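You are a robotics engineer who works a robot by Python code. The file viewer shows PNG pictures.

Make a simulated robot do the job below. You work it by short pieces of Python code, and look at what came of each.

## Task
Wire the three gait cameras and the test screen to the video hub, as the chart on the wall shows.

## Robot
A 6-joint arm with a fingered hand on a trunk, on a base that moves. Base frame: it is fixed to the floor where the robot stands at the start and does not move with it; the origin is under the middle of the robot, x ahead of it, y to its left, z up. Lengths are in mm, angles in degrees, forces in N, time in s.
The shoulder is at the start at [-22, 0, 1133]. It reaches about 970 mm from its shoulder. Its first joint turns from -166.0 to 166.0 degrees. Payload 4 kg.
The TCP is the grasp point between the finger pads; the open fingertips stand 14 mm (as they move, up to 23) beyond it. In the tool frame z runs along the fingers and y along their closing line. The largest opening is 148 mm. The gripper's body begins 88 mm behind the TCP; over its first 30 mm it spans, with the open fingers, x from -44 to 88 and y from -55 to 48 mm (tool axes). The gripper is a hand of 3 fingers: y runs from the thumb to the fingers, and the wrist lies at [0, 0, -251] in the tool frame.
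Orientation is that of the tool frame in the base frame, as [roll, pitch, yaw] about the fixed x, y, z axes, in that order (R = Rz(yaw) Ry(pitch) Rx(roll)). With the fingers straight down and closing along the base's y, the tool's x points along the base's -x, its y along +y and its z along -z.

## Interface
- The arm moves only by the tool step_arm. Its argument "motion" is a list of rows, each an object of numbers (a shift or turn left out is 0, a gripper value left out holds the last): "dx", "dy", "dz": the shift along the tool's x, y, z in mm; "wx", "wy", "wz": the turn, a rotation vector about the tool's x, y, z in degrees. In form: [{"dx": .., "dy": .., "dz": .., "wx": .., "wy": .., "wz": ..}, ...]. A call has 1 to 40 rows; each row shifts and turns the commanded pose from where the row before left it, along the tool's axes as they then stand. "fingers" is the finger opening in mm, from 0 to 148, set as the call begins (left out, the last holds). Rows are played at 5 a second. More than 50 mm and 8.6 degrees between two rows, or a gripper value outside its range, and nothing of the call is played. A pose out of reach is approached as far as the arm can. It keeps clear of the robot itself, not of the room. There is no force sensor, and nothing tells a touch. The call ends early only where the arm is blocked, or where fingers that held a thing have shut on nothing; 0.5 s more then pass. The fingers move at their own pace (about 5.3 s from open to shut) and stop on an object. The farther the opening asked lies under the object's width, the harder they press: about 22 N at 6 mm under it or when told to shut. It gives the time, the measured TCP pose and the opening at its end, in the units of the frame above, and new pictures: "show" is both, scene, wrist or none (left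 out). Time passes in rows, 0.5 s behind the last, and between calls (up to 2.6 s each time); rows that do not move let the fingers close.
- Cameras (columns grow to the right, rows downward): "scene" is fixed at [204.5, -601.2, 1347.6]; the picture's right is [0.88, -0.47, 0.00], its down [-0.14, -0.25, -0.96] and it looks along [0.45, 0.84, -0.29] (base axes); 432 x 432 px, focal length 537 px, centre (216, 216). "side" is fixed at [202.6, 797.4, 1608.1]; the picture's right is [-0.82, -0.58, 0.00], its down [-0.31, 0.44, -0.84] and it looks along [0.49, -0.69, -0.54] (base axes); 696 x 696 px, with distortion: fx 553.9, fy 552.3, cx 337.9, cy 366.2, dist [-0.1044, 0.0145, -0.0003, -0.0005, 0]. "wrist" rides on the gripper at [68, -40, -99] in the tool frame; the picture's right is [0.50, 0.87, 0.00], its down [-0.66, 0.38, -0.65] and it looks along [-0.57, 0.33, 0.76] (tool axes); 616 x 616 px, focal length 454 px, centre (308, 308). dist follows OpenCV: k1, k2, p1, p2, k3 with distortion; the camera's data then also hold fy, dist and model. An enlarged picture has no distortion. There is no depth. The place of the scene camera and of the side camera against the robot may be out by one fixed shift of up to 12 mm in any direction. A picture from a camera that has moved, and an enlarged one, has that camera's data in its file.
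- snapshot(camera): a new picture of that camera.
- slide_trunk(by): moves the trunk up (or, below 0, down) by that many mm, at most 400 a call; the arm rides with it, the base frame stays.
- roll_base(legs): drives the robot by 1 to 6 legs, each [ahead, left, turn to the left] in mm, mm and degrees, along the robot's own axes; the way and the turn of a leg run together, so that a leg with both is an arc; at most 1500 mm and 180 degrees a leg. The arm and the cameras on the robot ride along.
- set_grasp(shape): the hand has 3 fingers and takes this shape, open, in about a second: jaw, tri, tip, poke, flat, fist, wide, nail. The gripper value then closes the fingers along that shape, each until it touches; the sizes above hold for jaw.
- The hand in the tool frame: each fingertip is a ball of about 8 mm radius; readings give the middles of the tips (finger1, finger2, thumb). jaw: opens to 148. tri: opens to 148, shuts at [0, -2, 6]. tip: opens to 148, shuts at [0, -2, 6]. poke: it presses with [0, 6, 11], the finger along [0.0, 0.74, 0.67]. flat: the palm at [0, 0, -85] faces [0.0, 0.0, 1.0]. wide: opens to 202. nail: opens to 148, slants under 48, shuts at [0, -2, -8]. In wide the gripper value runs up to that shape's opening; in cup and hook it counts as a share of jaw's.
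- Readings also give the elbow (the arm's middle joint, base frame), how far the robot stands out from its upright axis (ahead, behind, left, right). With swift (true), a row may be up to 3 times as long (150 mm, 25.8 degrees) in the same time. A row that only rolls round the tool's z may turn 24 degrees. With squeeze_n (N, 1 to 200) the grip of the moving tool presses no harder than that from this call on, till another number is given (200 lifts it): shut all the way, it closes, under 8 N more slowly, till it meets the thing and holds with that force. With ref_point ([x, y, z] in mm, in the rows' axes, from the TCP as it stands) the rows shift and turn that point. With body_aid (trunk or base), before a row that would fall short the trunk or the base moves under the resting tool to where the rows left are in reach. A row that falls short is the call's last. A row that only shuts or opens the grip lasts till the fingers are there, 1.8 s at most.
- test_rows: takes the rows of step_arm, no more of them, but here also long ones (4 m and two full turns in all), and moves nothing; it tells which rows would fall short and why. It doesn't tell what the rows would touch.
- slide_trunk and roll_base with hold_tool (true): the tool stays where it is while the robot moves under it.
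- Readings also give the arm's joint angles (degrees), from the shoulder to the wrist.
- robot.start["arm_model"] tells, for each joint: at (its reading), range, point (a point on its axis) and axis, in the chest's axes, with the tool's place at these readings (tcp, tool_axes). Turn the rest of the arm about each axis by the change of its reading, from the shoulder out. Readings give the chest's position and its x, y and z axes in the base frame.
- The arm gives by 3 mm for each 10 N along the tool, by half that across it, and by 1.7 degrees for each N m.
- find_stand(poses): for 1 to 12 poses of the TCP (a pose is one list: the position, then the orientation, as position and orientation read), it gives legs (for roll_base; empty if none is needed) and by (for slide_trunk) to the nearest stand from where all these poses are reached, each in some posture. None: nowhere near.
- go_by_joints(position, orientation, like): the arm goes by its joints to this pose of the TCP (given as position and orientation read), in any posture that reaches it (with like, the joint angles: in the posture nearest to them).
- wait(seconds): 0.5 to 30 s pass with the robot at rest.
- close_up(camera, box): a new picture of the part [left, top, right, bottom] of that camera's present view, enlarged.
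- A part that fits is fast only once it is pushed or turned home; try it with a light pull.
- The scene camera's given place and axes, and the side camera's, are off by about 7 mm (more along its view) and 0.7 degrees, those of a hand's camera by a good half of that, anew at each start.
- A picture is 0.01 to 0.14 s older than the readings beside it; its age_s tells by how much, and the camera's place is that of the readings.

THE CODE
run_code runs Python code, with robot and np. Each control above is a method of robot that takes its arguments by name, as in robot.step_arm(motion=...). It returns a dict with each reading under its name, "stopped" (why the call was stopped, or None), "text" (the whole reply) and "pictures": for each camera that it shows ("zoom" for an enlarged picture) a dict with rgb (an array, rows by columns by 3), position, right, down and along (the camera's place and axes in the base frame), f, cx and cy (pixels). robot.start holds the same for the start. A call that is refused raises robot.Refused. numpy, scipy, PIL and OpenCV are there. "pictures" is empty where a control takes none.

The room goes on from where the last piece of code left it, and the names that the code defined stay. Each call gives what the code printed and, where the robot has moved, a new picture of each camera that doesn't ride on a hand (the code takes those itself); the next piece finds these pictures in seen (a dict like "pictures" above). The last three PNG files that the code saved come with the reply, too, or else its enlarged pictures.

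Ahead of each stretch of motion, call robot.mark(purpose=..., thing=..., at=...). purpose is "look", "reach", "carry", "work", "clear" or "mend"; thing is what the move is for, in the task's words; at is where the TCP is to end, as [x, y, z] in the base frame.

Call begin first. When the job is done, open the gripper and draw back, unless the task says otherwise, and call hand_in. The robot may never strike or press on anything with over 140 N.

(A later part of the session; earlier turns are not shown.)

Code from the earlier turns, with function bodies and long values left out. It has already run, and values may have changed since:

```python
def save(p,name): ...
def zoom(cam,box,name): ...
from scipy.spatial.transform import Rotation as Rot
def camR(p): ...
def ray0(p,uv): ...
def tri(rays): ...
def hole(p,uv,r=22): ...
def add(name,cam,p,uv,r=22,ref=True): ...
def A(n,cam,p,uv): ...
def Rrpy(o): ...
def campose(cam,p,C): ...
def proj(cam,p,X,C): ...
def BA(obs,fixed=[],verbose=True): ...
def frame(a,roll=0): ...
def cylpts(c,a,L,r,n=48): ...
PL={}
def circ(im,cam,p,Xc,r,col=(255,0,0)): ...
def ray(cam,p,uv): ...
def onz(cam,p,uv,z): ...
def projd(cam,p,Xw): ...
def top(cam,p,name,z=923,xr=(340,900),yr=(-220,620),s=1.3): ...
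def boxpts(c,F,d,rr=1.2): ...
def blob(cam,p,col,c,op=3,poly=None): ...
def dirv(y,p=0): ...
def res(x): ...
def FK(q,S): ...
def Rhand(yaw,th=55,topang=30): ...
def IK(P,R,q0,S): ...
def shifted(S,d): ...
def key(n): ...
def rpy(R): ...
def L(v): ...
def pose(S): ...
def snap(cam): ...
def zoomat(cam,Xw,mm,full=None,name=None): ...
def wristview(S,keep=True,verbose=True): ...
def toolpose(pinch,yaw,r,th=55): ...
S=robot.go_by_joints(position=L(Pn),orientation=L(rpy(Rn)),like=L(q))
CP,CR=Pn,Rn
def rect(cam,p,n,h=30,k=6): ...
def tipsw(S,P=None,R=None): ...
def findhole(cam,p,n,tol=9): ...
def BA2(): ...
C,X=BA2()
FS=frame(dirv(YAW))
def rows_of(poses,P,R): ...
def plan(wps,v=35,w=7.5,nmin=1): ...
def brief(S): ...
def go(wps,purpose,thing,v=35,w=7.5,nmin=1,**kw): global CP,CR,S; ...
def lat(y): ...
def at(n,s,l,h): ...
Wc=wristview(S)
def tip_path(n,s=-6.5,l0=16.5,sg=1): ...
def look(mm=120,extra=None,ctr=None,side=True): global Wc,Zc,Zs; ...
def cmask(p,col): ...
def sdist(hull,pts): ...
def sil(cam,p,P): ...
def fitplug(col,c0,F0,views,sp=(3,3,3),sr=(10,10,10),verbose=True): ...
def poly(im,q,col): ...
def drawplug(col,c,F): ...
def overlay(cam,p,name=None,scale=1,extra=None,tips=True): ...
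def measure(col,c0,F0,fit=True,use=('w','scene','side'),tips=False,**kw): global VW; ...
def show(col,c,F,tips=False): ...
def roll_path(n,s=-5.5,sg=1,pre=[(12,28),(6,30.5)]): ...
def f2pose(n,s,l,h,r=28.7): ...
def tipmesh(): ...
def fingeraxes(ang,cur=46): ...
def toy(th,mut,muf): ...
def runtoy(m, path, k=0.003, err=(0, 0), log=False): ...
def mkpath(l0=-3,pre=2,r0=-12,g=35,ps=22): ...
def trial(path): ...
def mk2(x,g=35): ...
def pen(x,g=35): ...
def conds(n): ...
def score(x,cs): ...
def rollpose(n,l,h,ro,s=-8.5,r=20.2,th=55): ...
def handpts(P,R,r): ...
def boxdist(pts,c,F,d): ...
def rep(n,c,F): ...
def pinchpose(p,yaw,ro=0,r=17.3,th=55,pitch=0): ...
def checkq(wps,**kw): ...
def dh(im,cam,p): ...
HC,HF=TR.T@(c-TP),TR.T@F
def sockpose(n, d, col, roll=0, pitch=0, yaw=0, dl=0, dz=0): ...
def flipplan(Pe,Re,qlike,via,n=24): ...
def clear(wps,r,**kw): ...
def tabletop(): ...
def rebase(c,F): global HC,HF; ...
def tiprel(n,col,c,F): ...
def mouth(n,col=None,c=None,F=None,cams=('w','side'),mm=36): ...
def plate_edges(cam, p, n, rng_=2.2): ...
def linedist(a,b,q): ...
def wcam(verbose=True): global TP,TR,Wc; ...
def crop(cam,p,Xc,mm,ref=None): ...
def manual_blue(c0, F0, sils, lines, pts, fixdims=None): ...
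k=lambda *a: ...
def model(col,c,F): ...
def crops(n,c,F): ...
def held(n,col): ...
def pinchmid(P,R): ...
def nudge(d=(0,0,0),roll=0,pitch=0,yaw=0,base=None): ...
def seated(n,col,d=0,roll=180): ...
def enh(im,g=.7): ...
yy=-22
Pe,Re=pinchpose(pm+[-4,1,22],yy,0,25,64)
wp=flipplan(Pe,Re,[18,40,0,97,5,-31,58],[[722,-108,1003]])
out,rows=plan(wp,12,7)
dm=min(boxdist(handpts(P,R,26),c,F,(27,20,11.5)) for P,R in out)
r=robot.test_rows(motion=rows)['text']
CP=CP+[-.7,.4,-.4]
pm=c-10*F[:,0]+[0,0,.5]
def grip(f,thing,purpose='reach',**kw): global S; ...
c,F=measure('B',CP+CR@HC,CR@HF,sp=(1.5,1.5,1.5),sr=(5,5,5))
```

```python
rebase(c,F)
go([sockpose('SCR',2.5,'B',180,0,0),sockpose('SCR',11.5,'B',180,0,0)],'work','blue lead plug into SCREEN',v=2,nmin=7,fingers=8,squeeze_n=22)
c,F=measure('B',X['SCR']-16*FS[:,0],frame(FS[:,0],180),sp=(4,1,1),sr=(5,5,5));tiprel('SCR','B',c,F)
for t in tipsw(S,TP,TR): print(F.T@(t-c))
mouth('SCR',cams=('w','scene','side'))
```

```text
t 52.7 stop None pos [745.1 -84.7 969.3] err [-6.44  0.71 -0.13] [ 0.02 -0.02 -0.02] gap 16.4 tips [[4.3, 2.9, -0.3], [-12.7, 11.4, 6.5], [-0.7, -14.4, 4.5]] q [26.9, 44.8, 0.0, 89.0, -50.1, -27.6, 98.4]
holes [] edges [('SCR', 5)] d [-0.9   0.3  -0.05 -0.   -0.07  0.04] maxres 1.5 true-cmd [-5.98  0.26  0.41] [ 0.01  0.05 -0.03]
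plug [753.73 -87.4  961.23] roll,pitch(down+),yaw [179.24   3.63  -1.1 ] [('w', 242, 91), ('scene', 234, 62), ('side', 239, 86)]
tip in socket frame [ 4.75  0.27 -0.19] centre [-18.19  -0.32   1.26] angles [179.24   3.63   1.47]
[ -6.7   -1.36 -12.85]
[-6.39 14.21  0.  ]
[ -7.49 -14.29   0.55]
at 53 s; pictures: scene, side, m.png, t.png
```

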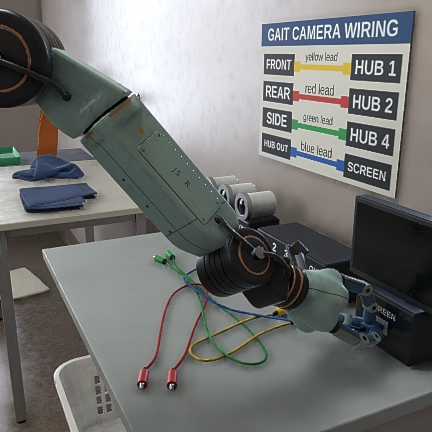

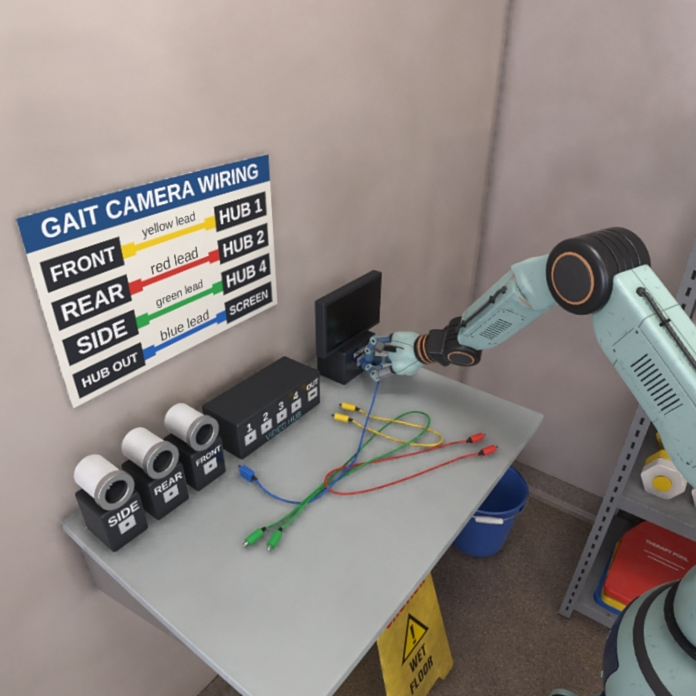

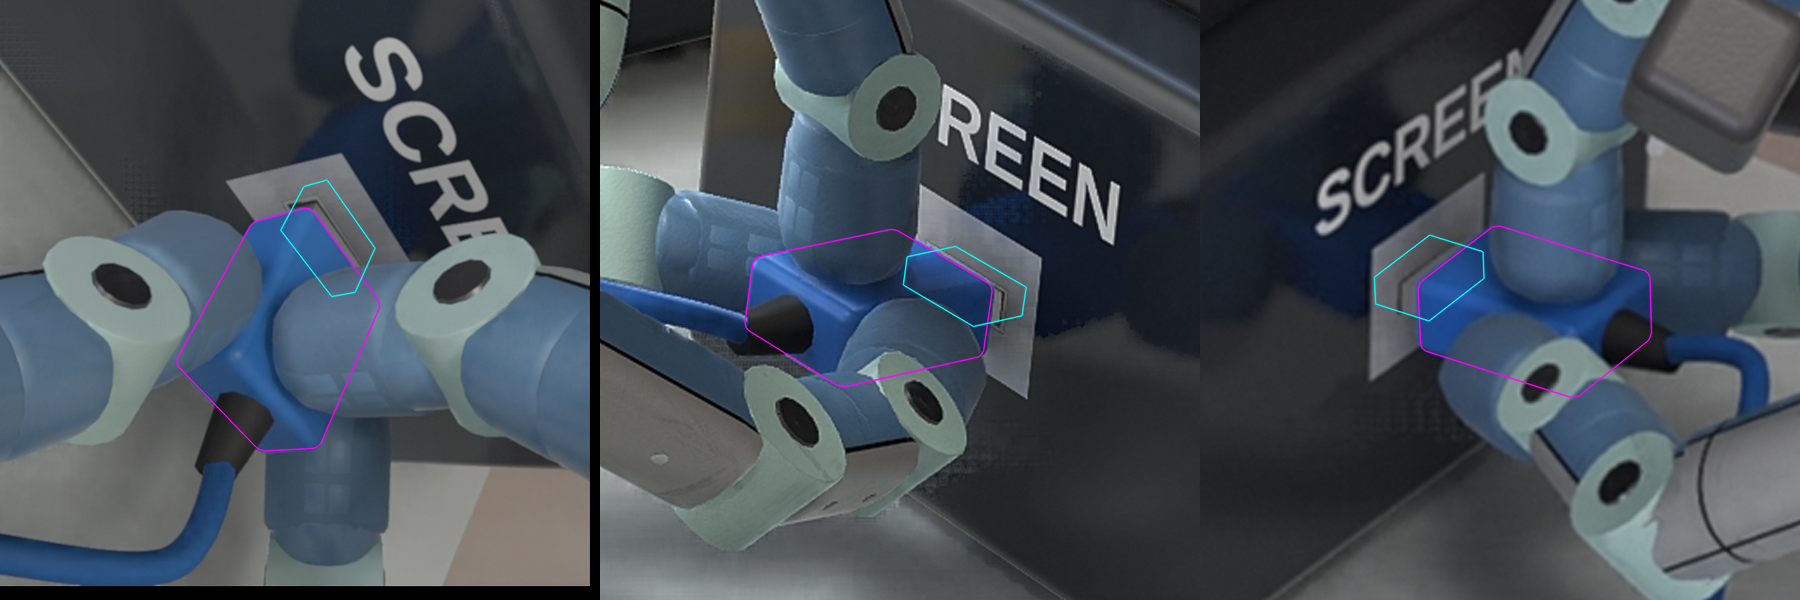

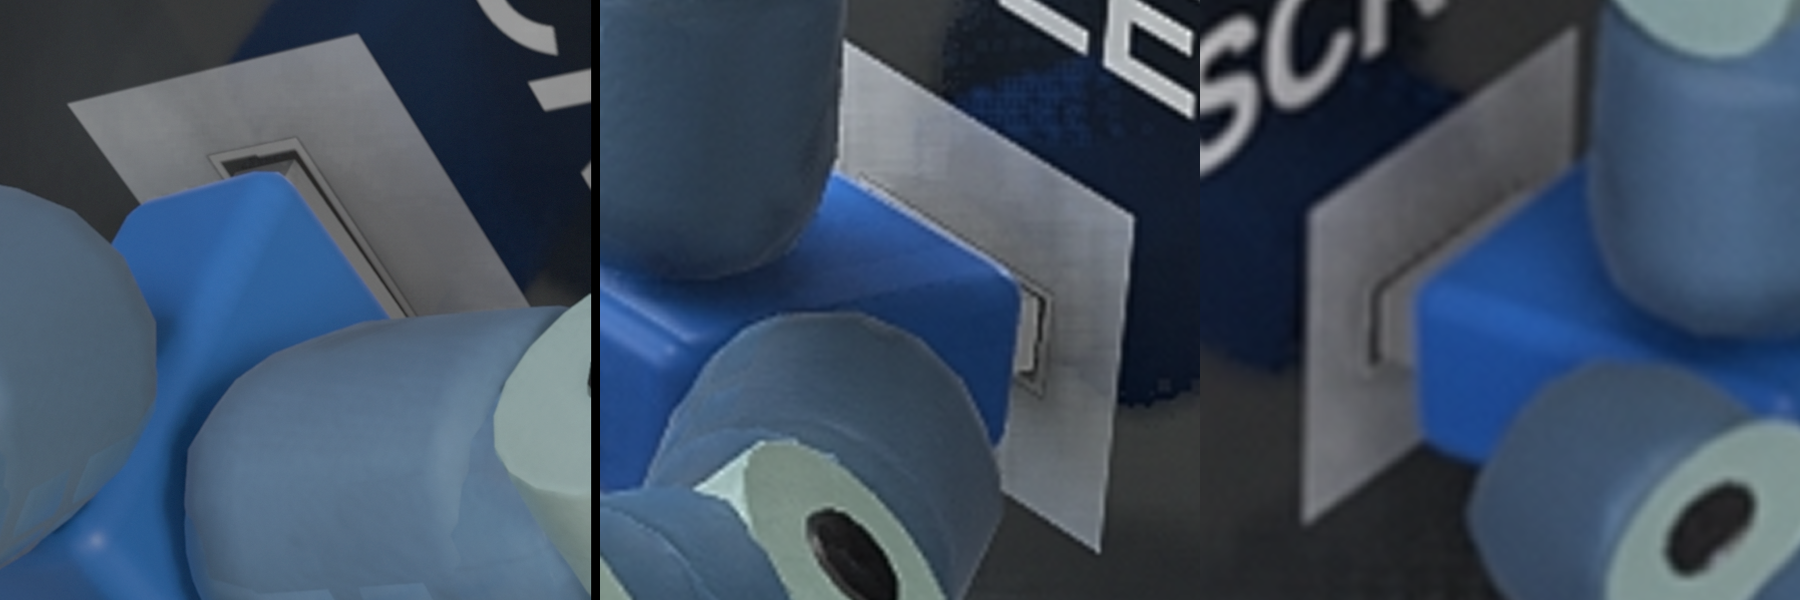

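```python
go([nudge((.5,.3,-1.5)),nudge((4,.3,-1.8))],'work','blue lead plug into SCREEN',v=2)
def inplug(n,col,dguess=-16):
    c,F=measure(col,X[n]+dguess*FS[:,0],frame(FS[:,0],180 if col=='B' else 0),sp=(4,1,1),sr=(5,5,5));tiprel(n,col,c,F)
    print([np.round(F.T@(t-c),1) for t in tipsw(S,TP,TR)])
    mouth(n,cams=('w','scene','side'));return c,F
c,F=inplug('SCR','B')
```

```text
t 53.5 stop None pos [749.2 -86.9 969.6] err [-6.35 -1.61  1.97] [ 0.02 -0.02 -0.02] gap 16.4 tips [[4.3, 2.9, -0.3], [-12.7, 11.4, 6.5], [-0.7, -14.4, 4.5]] q [26.6, 45.2, 0.0, 88.1, -50.3, -27.1, 98.8]
holes [] edges [('SCR', 5)] d [-0.19  0.04  0.2   0.03 -0.04  0.05] maxres 2.9 true-cmd [-5.49  0.15  2.24] [-0.01  0.01  0.  ]
plug [758.08 -87.33 961.24] roll,pitch(down+),yaw [178.49   2.33  -2.42] [('w', 238, 89), ('scene', 246, 41), ('side', 234, 77)]
tip in socket frame [9.12 0.   0.34] centre [-13.86  -0.06   1.27] angles [178.49   2.33   0.15]
[array([ -6.3,  -1. , -13. ]), array([-5.9, 14.4,  0. ]), array([ -7.7, -14.1,   0.2])]
at 54 s; pictures: scene, side, m.png, t.png
```

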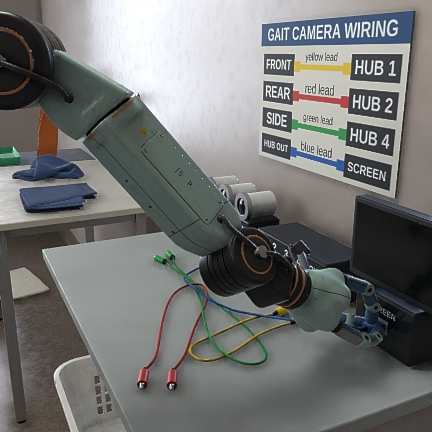

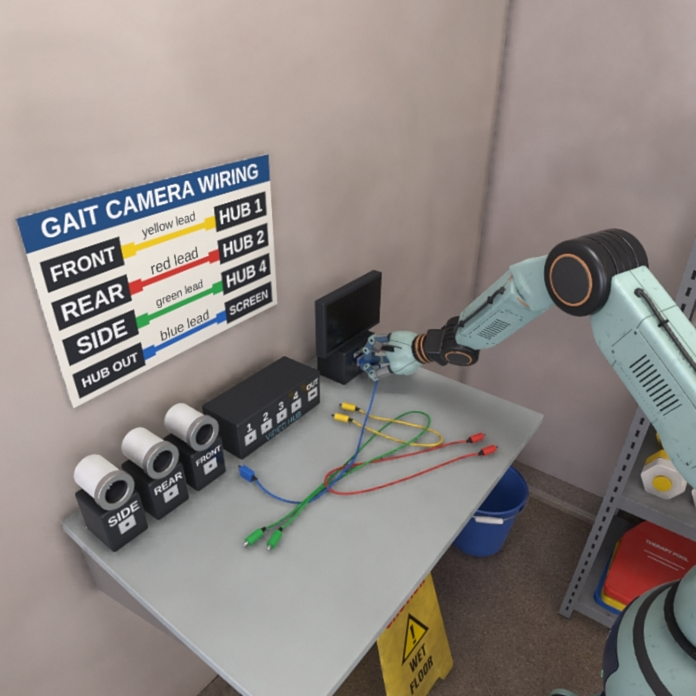

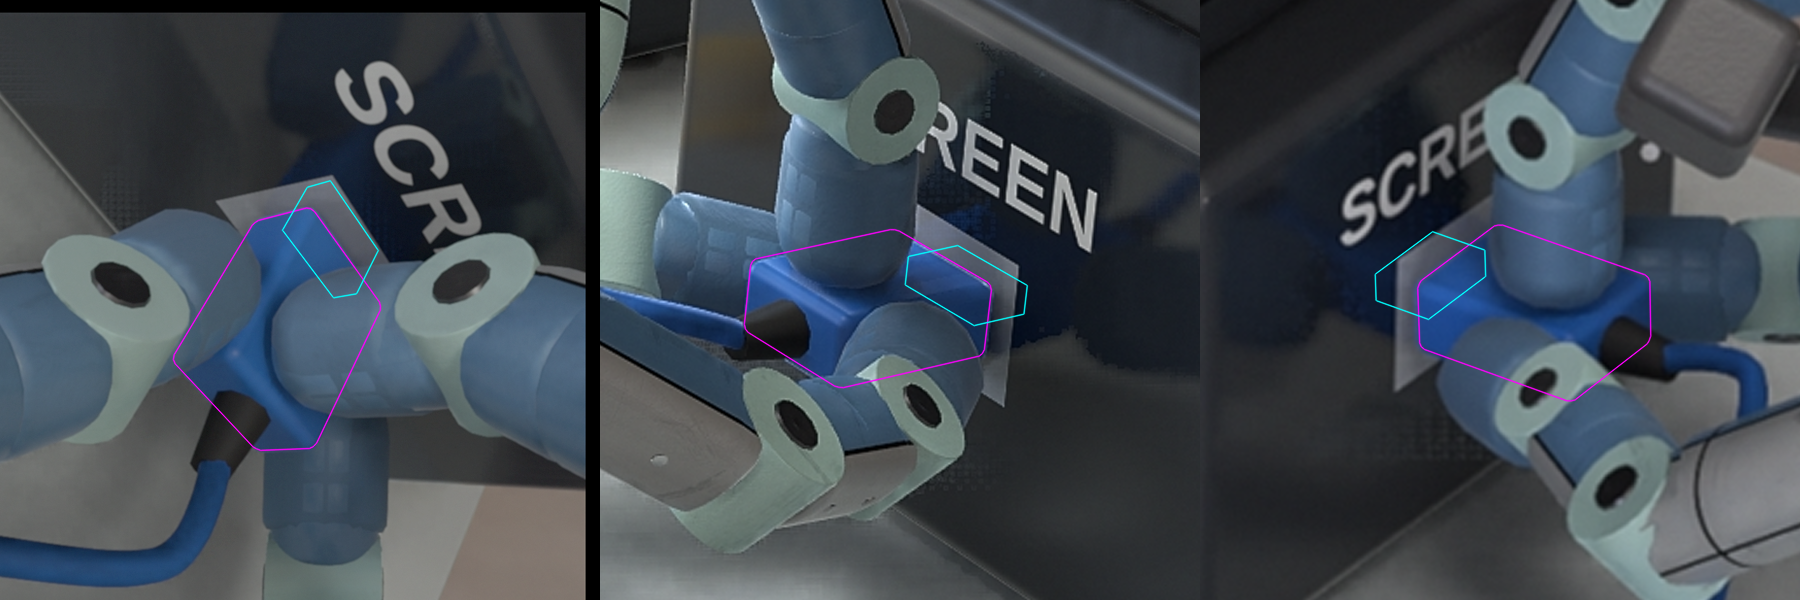

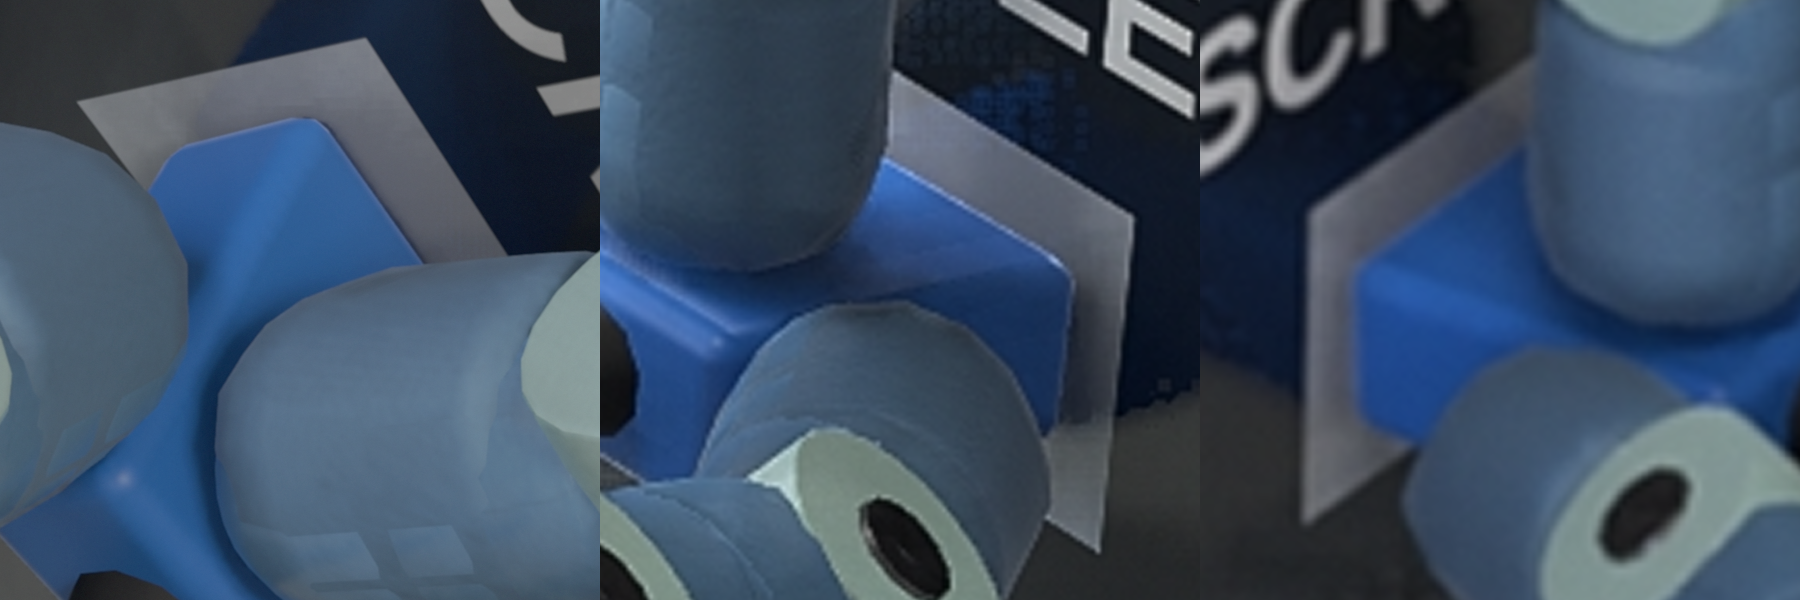

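```python
go([nudge((2,0,-.3))],'work','blue lead plug into SCREEN',v=2)
c,F=inplug('SCR','B',-13.8)
go([nudge((-8.3,0,2))],'work','blue lead plug in SCREEN: light pull',v=3)
c,F=inplug('SCR','B',-13.8)
```

```text
t 54.2 stop None pos [749.6 -87.1 969.2] err [-7.95 -1.72  1.87] [ 0.02 -0.02 -0.02] gap 16.7 tips [[4.3, 2.9, -0.3], [-12.7, 11.4, 6.5], [-0.4, -15.3, 5.6]] q [26.6, 45.4, 0.0, 87.8, -50.5, -27.0, 99.1]
holes [] edges [('SCR', 5)] d [-0.23  0.05  0.22  0.04 -0.04  0.06] maxres 2.9 true-cmd [-7.04  0.04  2.19] [-0.02  0.03 -0.  ]
plug [758.15 -87.4  960.85] roll,pitch(down+),yaw [178.14   0.62  -2.04] [('w', 238, 89), ('scene', 217, 41), ('side', 232, 74)]
tip in socket frame [9.22 0.09 0.64] centre [-13.78  -0.13   0.88] angles [178.14   0.62   0.53]
[array([ -5.5,  -0.8, -13.3]), array([-5.6, 14.5, -0.1]), array([ -6.3, -14.9,   0.5])]
t 55.1 stop None pos [749.2 -85.  969.6] err [-0.06  0.01  0.27] [-0.03 -0.07  0.  ] gap 16.3 tips [[4.3, 2.9, -0.3], [-12.7, 11.4, 6.5], [-0.4, -15.3, 5.6]] q [26.8, 44.9, 0.0, 88.8, -49.7, -27.6, 98.1]
holes [] edges [('SCR', 5)] d [-0.22 -0.64  0.17  0.03 -0.03  0.01] maxres 1.1 true-cmd [-0.16  0.16  0.55] [-0.01 -0.09  0.05]
plug [758.12 -87.36 960.94] roll,pitch(down+),yaw [178.75   1.65  -2.29] [('w', 240, 89), ('scene', 240, 48), ('side', 237, 82)]
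tip in socket frame [9.18 0.03 0.32] centre [-13.81  -0.08   0.98] angles [178.75   1.65   0.28]
[array([ -7.2,  -1.3, -13.4]), array([-6.9, 14.1, -0.4]), array([ -7.8, -15.3,   0.6])]
at 55 s; pictures: scene, side, m.png, t.png
```

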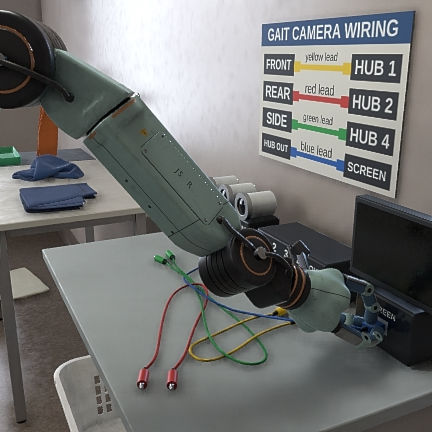

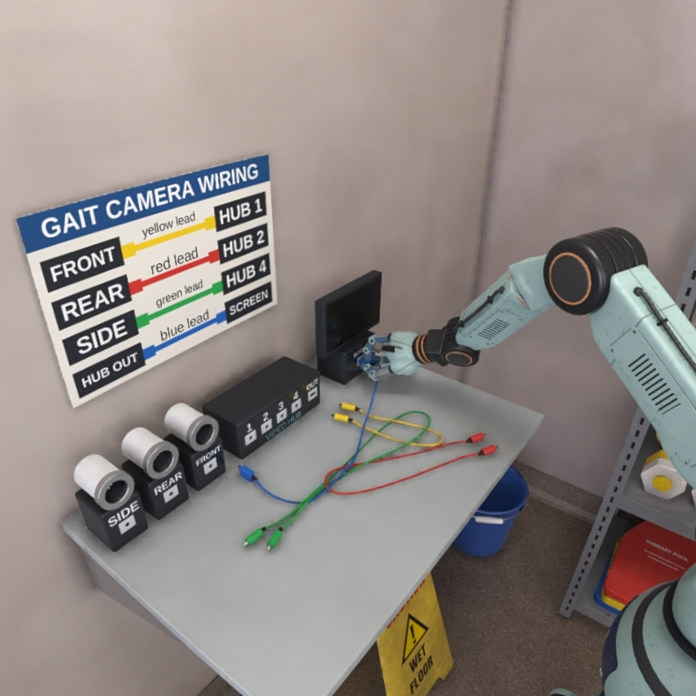

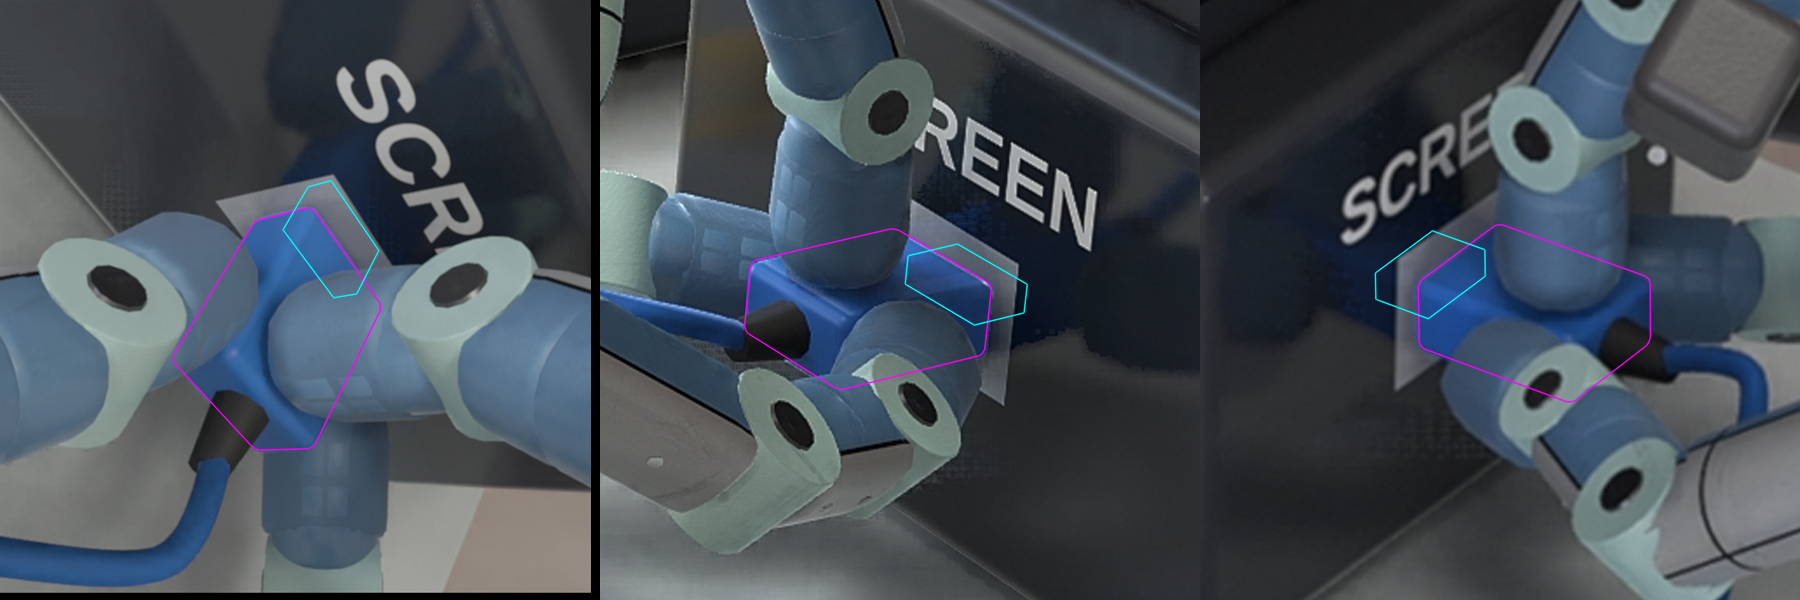

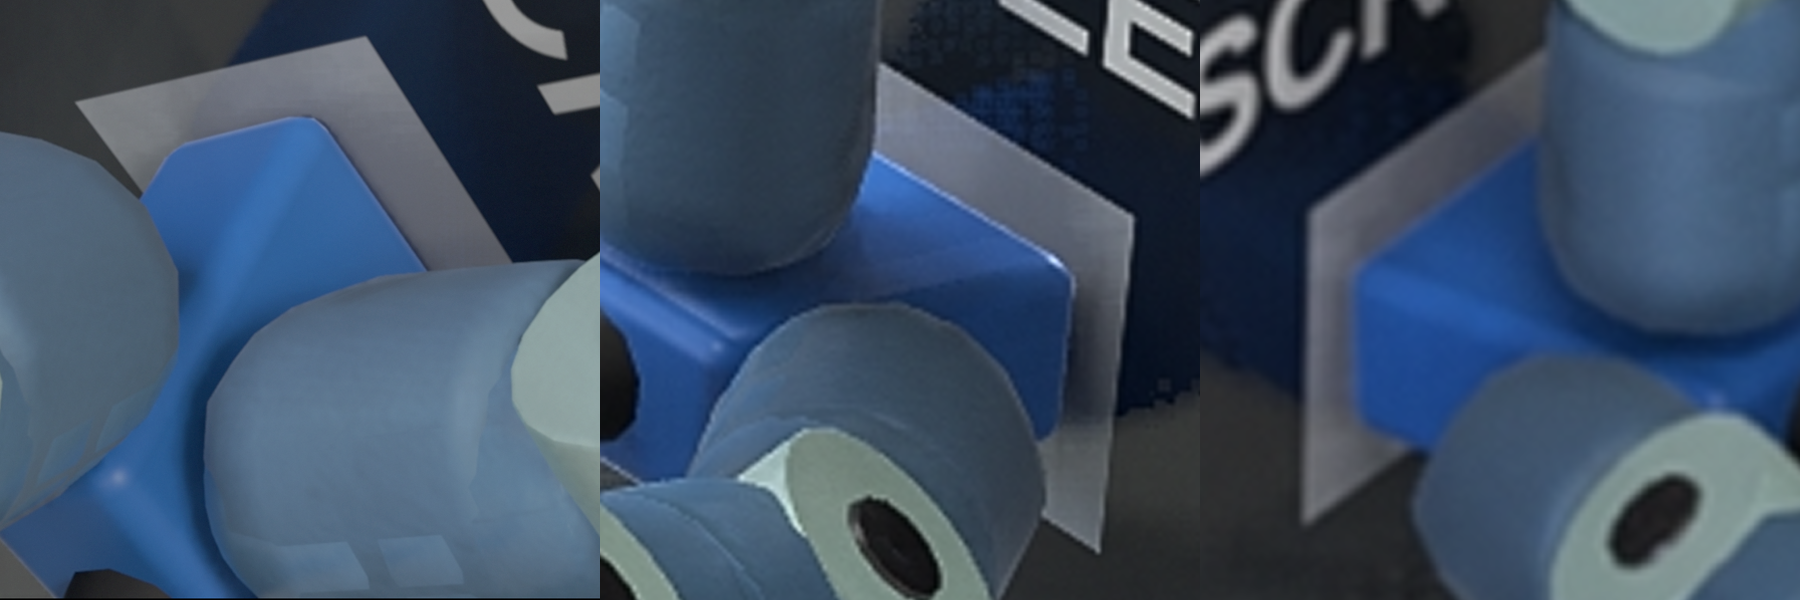

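```python
def ontable(n,c0,y0,cams=('side','scene'),roll=0,sp=4):
    col=n[0];z=930.1 if col=='B' else 927.0;c0=np.array([c0[0],c0[1],z]);F0=frame(dirv(y0),roll)
    for i in range(2):
        vs=[(cam,zoomat('wrist' if cam=='w' else cam,c0,85,Wc if cam=='w' else None)) for cam in cams];vs=[v for v in vs if v[1] is not None]
        c0,F0=fitplug(col,c0,F0,vs,sp=(sp,sp,.1),sr=(.3,12,.3) if roll==90 else (.3,.3,12),verbose=i==1)
    global VW
    VW=vs;show(col,c0,F0,False);PL[n]=(c0,rpy(F0)[2]);return c0,F0
tabletop()
c,F=ontable('B2',[748,303],-2,('side',),90)
```

```text
plug [750.62 306.95 930.1 ] roll,pitch(down+),yaw [89.81 -0.01 -4.78] [('side', 277, 230)]
at 55 s; pictures: t.png, m.png
```

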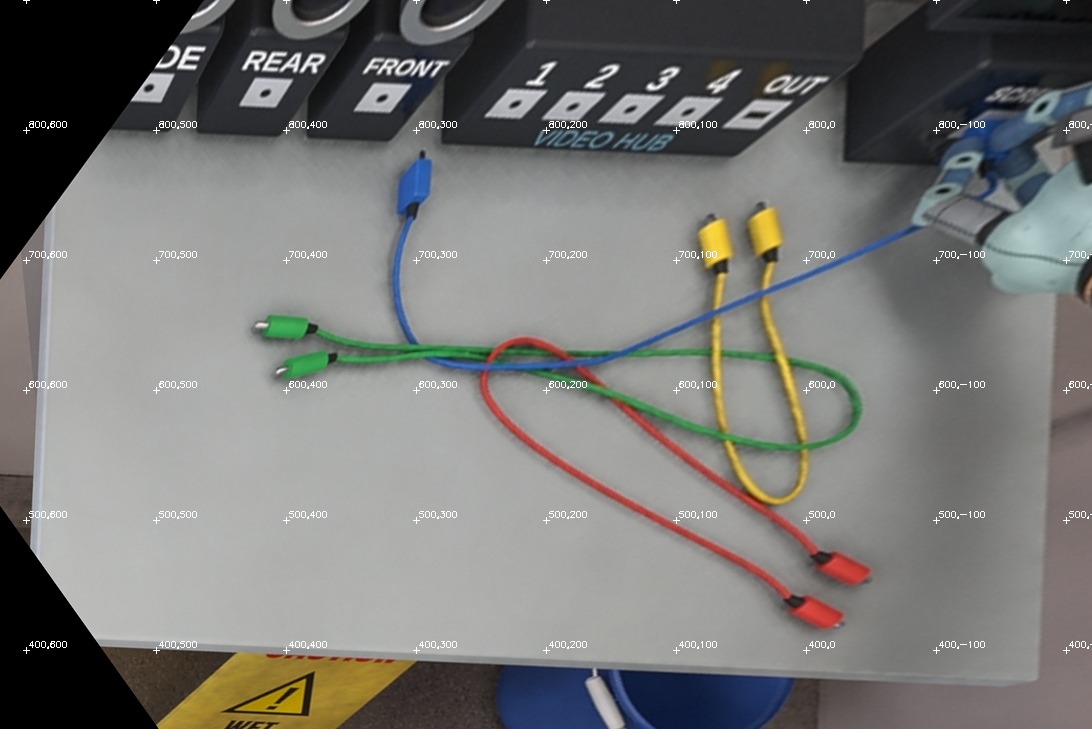

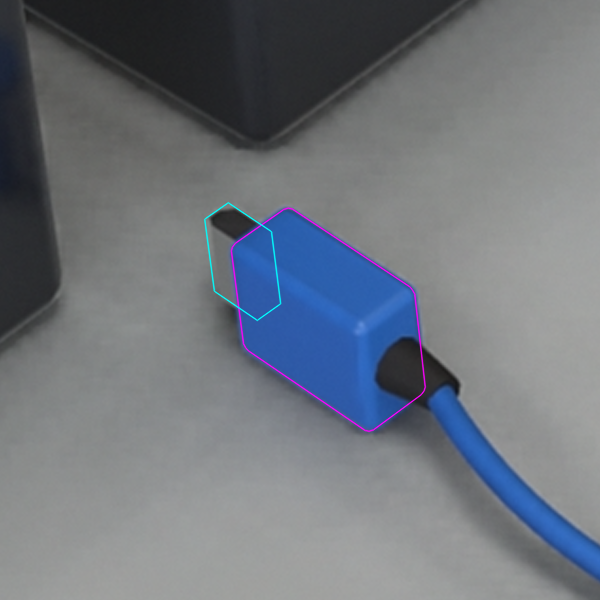

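```python
def pinchpose(p,yaw,ro=0,r=17.3,th=55,pitch=0,top=30):
    R=Rot.from_rotvec(np.radians(pitch)*lat(yaw)).as_matrix()@Rot.from_rotvec(np.radians(ro)*dirv(yaw)).as_matrix()@Rhand(yaw,th,top)
    e=np.array([np.cos(np.radians(top)),np.sin(np.radians(top)),0])
    return np.asarray(p,float)-R@(-e*r/2+[0,0,6]),R
def go(wps,purpose,thing,v=35,w=7.5,nmin=1,lead=0,**kw):
    global CP,CR,S
    out,rows=plan(wps,v,w,nmin);rows=[{'dx':0}]*lead+rows
    robot.mark(purpose=purpose,thing=thing,at=L(out[-1][0]))
    for i in range(0,len(rows),40):
        S=robot.step_arm(motion=rows[i:i+40],**kw)
        if S['stopped']: print(S['text']);CP,CR=pose(S);return S
    CP,CR=out[-1];brief(S);return S
y=PL['B2'][1]
w0=[nudge((-7,0,5)),nudge((-18,4,40),0,5)]
go(w0,'clear','blue lead plug in SCREEN',v=10,lead=1,fingers=33)
Rm=Rhand(-5,58,-25)
wp=[(np.array([712,110,1025]),Rm),pinchpose(at('B2',-18,-8,70),y,0,13,60,0,-87),pinchpose(at('B2',-10,0,40),y,0,13,60,0,-90)]
checkq(wp);clear(wp,[24]*3);r=robot.test_rows(motion=plan(wp)[1])['text'];print(r)
if r.startswith('every'):
    go(wp,'reach','blue lead plug')
    wcam();c,F=ontable('B2',*PL['B2'],('w','scene','side'),90);show('B',c,F,True)
    tabletop()
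```

```text
t 57.6 stop None pos [ 733.4  -82.  1009. ] err [ 1.17 -1.76 -0.46] [ 0.16 -0.29  0.03] gap 33.5 tips [[21.0, 12.1, 5.7], [-20.6, 11.8, 6.5], [0.5, -24.7, 6.1]] q [27.1, 38.3, 0.0, 90.4, -67.8, -21.7, 116.2]
n 20 q end [-16.  39. 101.  37. -32. 156.] min [-16.  28.  91. -66. -32. 115.] max [ 27.  39. 110.  38. -21. 156.] min|J6| 21.0
min finger height, finger-panel, cam height, cam-panel, wrist height [ 35.24  22.45 132.49  95.7  174.13]
every row is in reach
fingertips at the last pose, as now bent (base frame): [[736.0, 286.0, 955.0], [740.0, 328.0, 955.0], [756.0, 306.0, 987.0]]
t 62.0 stop None pos [738.3 308.  967.7] err [-0.42  0.05 -0.93] [-0.21 -0.08 -0.02] gap 33.5 tips [[21.0, 12.1, 5.7], [-20.6, 11.8, 6.5], [0.5, -24.7, 6.1]] q [-15.8, 39.2, 0.0, 101.6, 36.8, -32.2, 156.2]
holes ['SIDE', 'REAR', 'H1'] edges [('SIDE', 25), ('REAR', 36), ('FRONT', 13), ('H1', 21)] d [-0.53  0.02 -0.    0.16 -0.05  0.01] maxres 2.5 true-cmd [ 0.21  1.53 -0.26] [-0.28 -0.19 -0.01]
plug [750.43 307.28 930.25] roll,pitch(down+),yaw [90.06  0.1  -3.72] [('w', 214, 106), ('scene', 225, 144), ('side', 322, 144)]
at 62 s; pictures: scene, side, m.png, t.png
```

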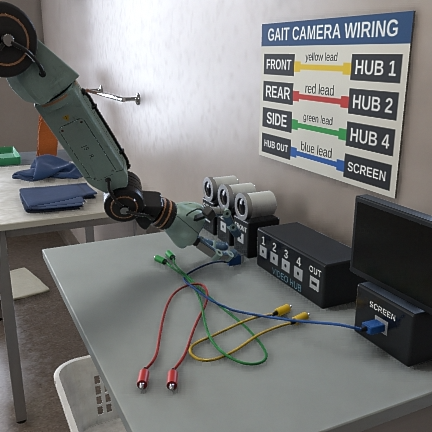

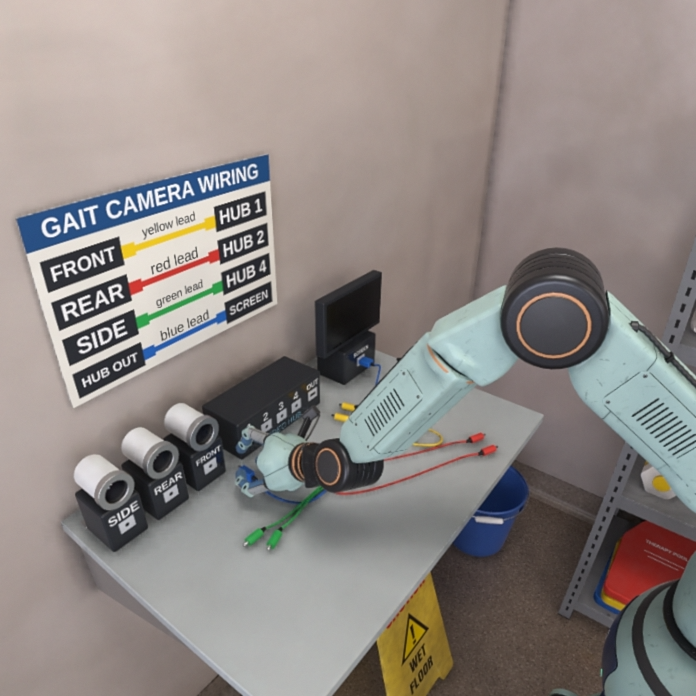

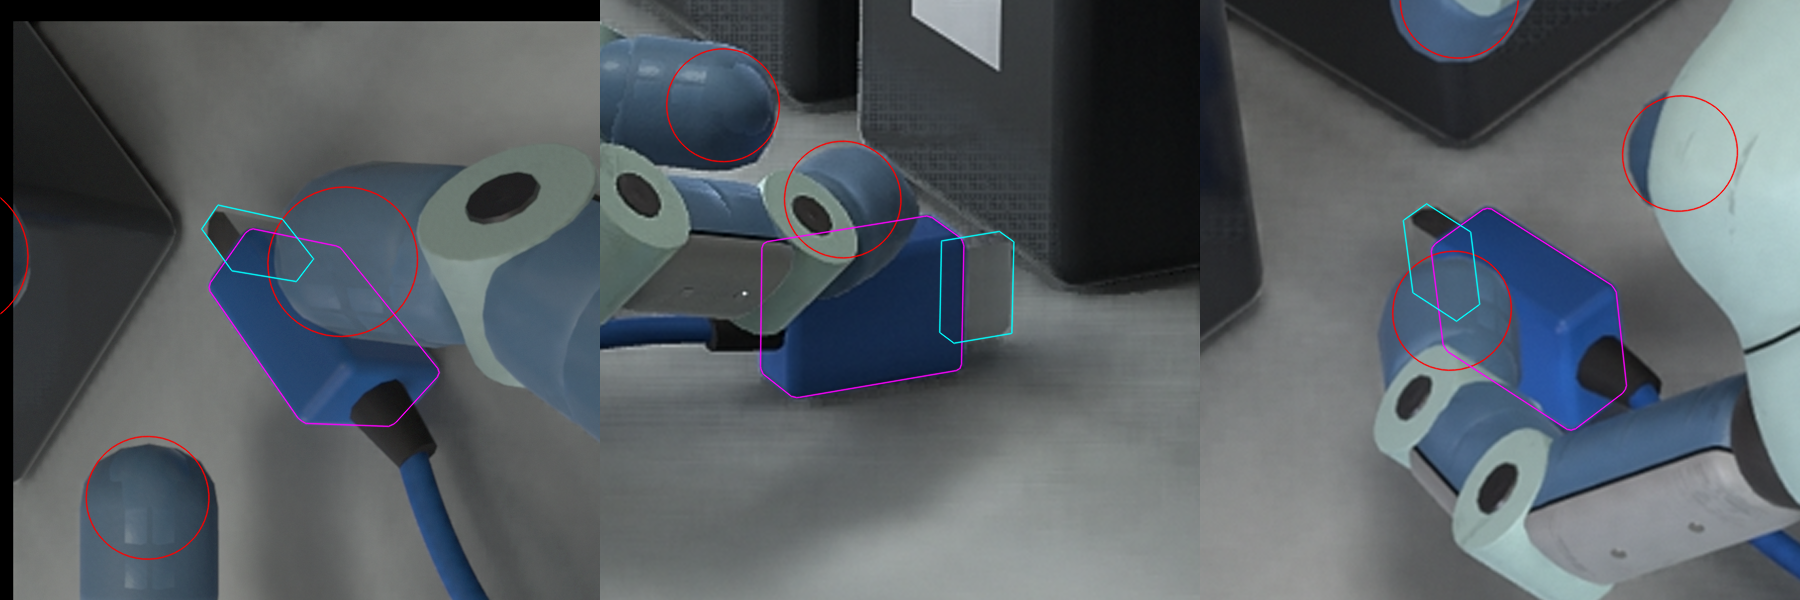

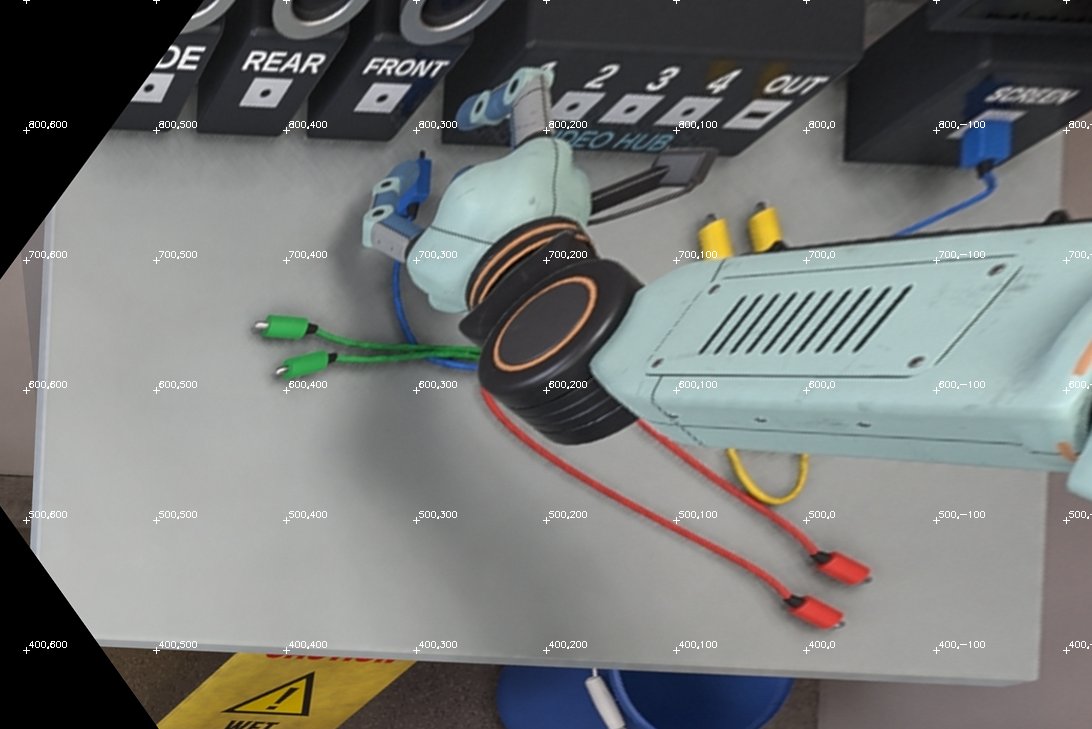

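```python
CP=CP+.7*(TP-CP);y=PL['B2'][1]
go([pinchpose(at('B2',-7,0,11.8),y,0,14,58,0,-90)],'reach','blue lead plug',v=8,fingers=22)
grip(4,'blue lead plug',squeeze_n=16)
c,F=measure('B',c,F,sp=(1.5,1.5,1.5),sr=(5,5,5),tips=True)
print([np.round(F.T@(t-c),1) for t in tipsw(S,TP,TR)])
```

```text
t 63.6 stop None pos [741.3 306.3 942.1] err [-0.77 -1.52  1.18] [ 0.   -0.    0.02] gap 23.0 tips [[16.8, 10.7, 6.3], [-17.1, 10.1, 6.3], [-1.0, -18.8, 5.8]] q [-14.7, 42.0, 0.0, 99.8, 34.1, -30.3, 158.2]
t 64.9 stop None pos [741.3 306.3 942.1] err [-0.77 -1.52  1.18] [ 0.   -0.    0.02] gap 13.8 tips [[9.7, 4.4, 5.2], [-12.2, 4.6, 4.1], [0.0, -8.7, 3.0]] q [-14.7, 42.0, 0.0, 99.8, 34.1, -30.3, 158.2]
holes [] edges [] d [ 0.1   0.15  0.14 -0.06  0.04 -0.01] maxres 0.4 true-cmd [-0.69 -1.65  1.35] [ 0.   -0.04 -0.01]
plug [749.78 306.91 932.58] roll,pitch(down+),yaw [88.43  4.26 -2.49] [('w', 233, 15), ('scene', 242, 105), ('side', 309, 111)]
[array([-6.7,  2.4, 10.9]), array([ -7.3,   3.4, -11. ]), array([-2.4, 15.3,  1.7])]
at 65 s; pictures: scene, side, m.png
```

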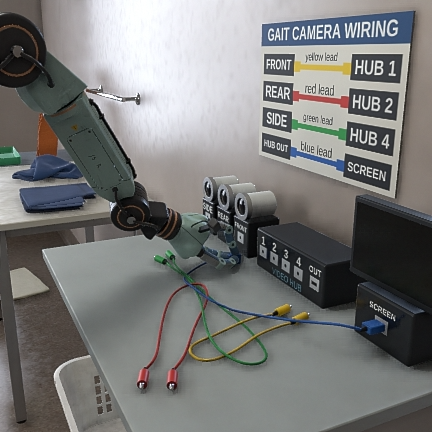

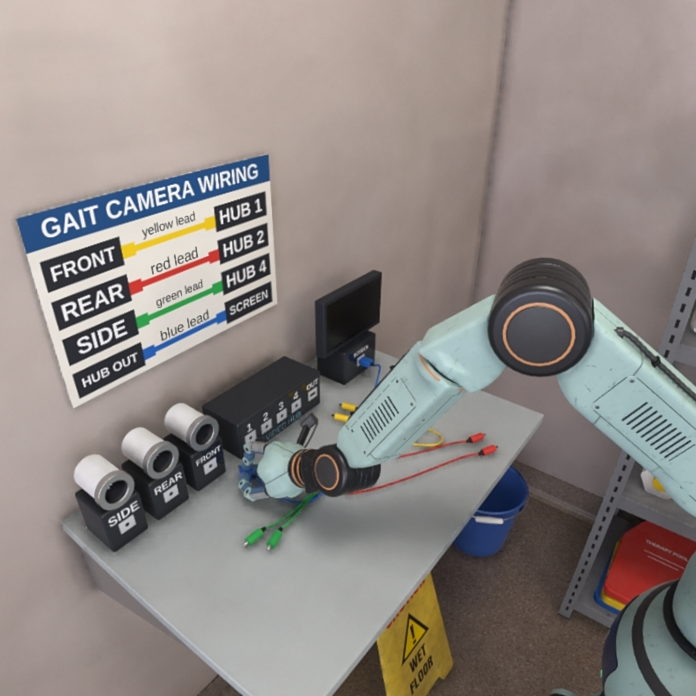

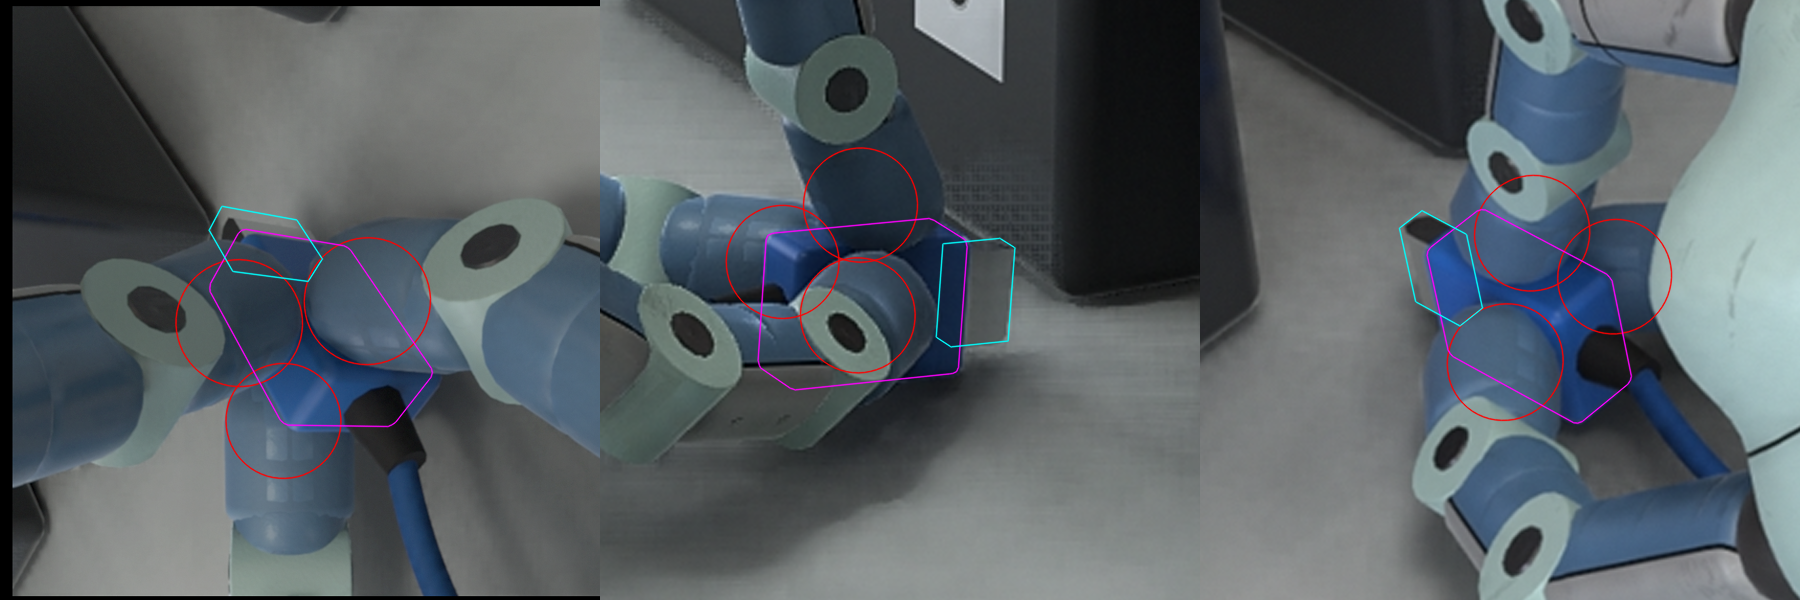

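```python
c,F=at('B2',-.3,-.3,11.3),Rrpy([90,3,-3]);rebase(c,F)
wp=[pinchpose(at('B2',-14,-2,40),y,-8,14,58,0,-90),sockpose('H3',-35,'B',40,6,0,dz=30),sockpose('OUT',-18,'B',9,8,0,dl=14,dz=16),sockpose('OUT',-7,'B',7,8,dz=5)]
checkq(wp,v=22,w=6.5);clear(wp,[11.5,12.5,8],v=22,w=6.5)
hp=handpts(*sockpose('OUT',3,'B',3,8),[11.5,12.5,8]);print('lowest',hp[hp[:,2].argmin()],'to Y1',boxdist(hp,PL['Y1'][0],frame(dirv(13)),(48,14,14)))
r=robot.test_rows(motion=plan(wp,22,6.5)[1])['text'];print(r)
if r.startswith('every'):
    go(wp,'carry','blue lead plug to HUB OUT',v=22,w=6.5)
    c,F=measure('B',CP+CR@HC,CR@HF,sp=(2,2,2),sr=(8,8,8));tiprel('OUT','B',c,F)
    print([np.round(F.T@(t-c),1) for t in tipsw(S,TP,TR)])
    tabletop()
```

```text
n 16 q end [ -4.  49. 100.  41. -62.  77.] min [-18.  36. 100.  37. -62.  77.] max [ -4.  49. 106.  57. -30. 155.] min|J6| 30.0
min finger height, finger-panel, cam height, cam-panel, wrist height [ 17.19  29.13 113.42  95.41  92.71]
lowest [701.95  94.03 933.19] to Y1 6.055678208853656
every row is in reach
fingertips at the last pose, as now bent (base frame): [[745.0, 81.0, 979.0], [741.0, 83.0, 958.0], [749.0, 94.0, 970.0]]
t 68.5 stop None pos [741.3  89.2 971.9] err [-0.3  -0.56  1.79] [ 0.16 -0.03 -0.11] gap 12.3 tips [[9.8, 4.2, 3.9], [-12.2, 4.6, 4.1], [-0.7, -9.2, 4.8]] q [-3.6, 48.3, 0.0, 100.7, 40.9, -61.6, 76.8]
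holes ['H4'] edges [('H4', 36), ('OUT', 27), ('SCR', 10)] d [ 0.44 -0.4   1.17 -0.08  0.09  0.07] maxres 2.0 true-cmd [-0.7  -0.71  0.77] [ 0.07 -0.13 -0.29]
plug [747.82  78.91 967.75] roll,pitch(down+),yaw [ 3.86  7.54 -5.65] [('w', 229, 79), ('scene', 309, 172), ('side', 107, 23)]
tip in socket frame [-8.7  -2.63  4.73] centre [-31.47  -1.4    7.75] angles [ 3.86  7.54 -3.08]
[array([-6.6,  3.5, 10.9]), array([ -6.6,   4.2, -11. ]), array([ 0.2, 15.7,  1.1])]
at 69 s; pictures: scene, side, m.png, t.png
```

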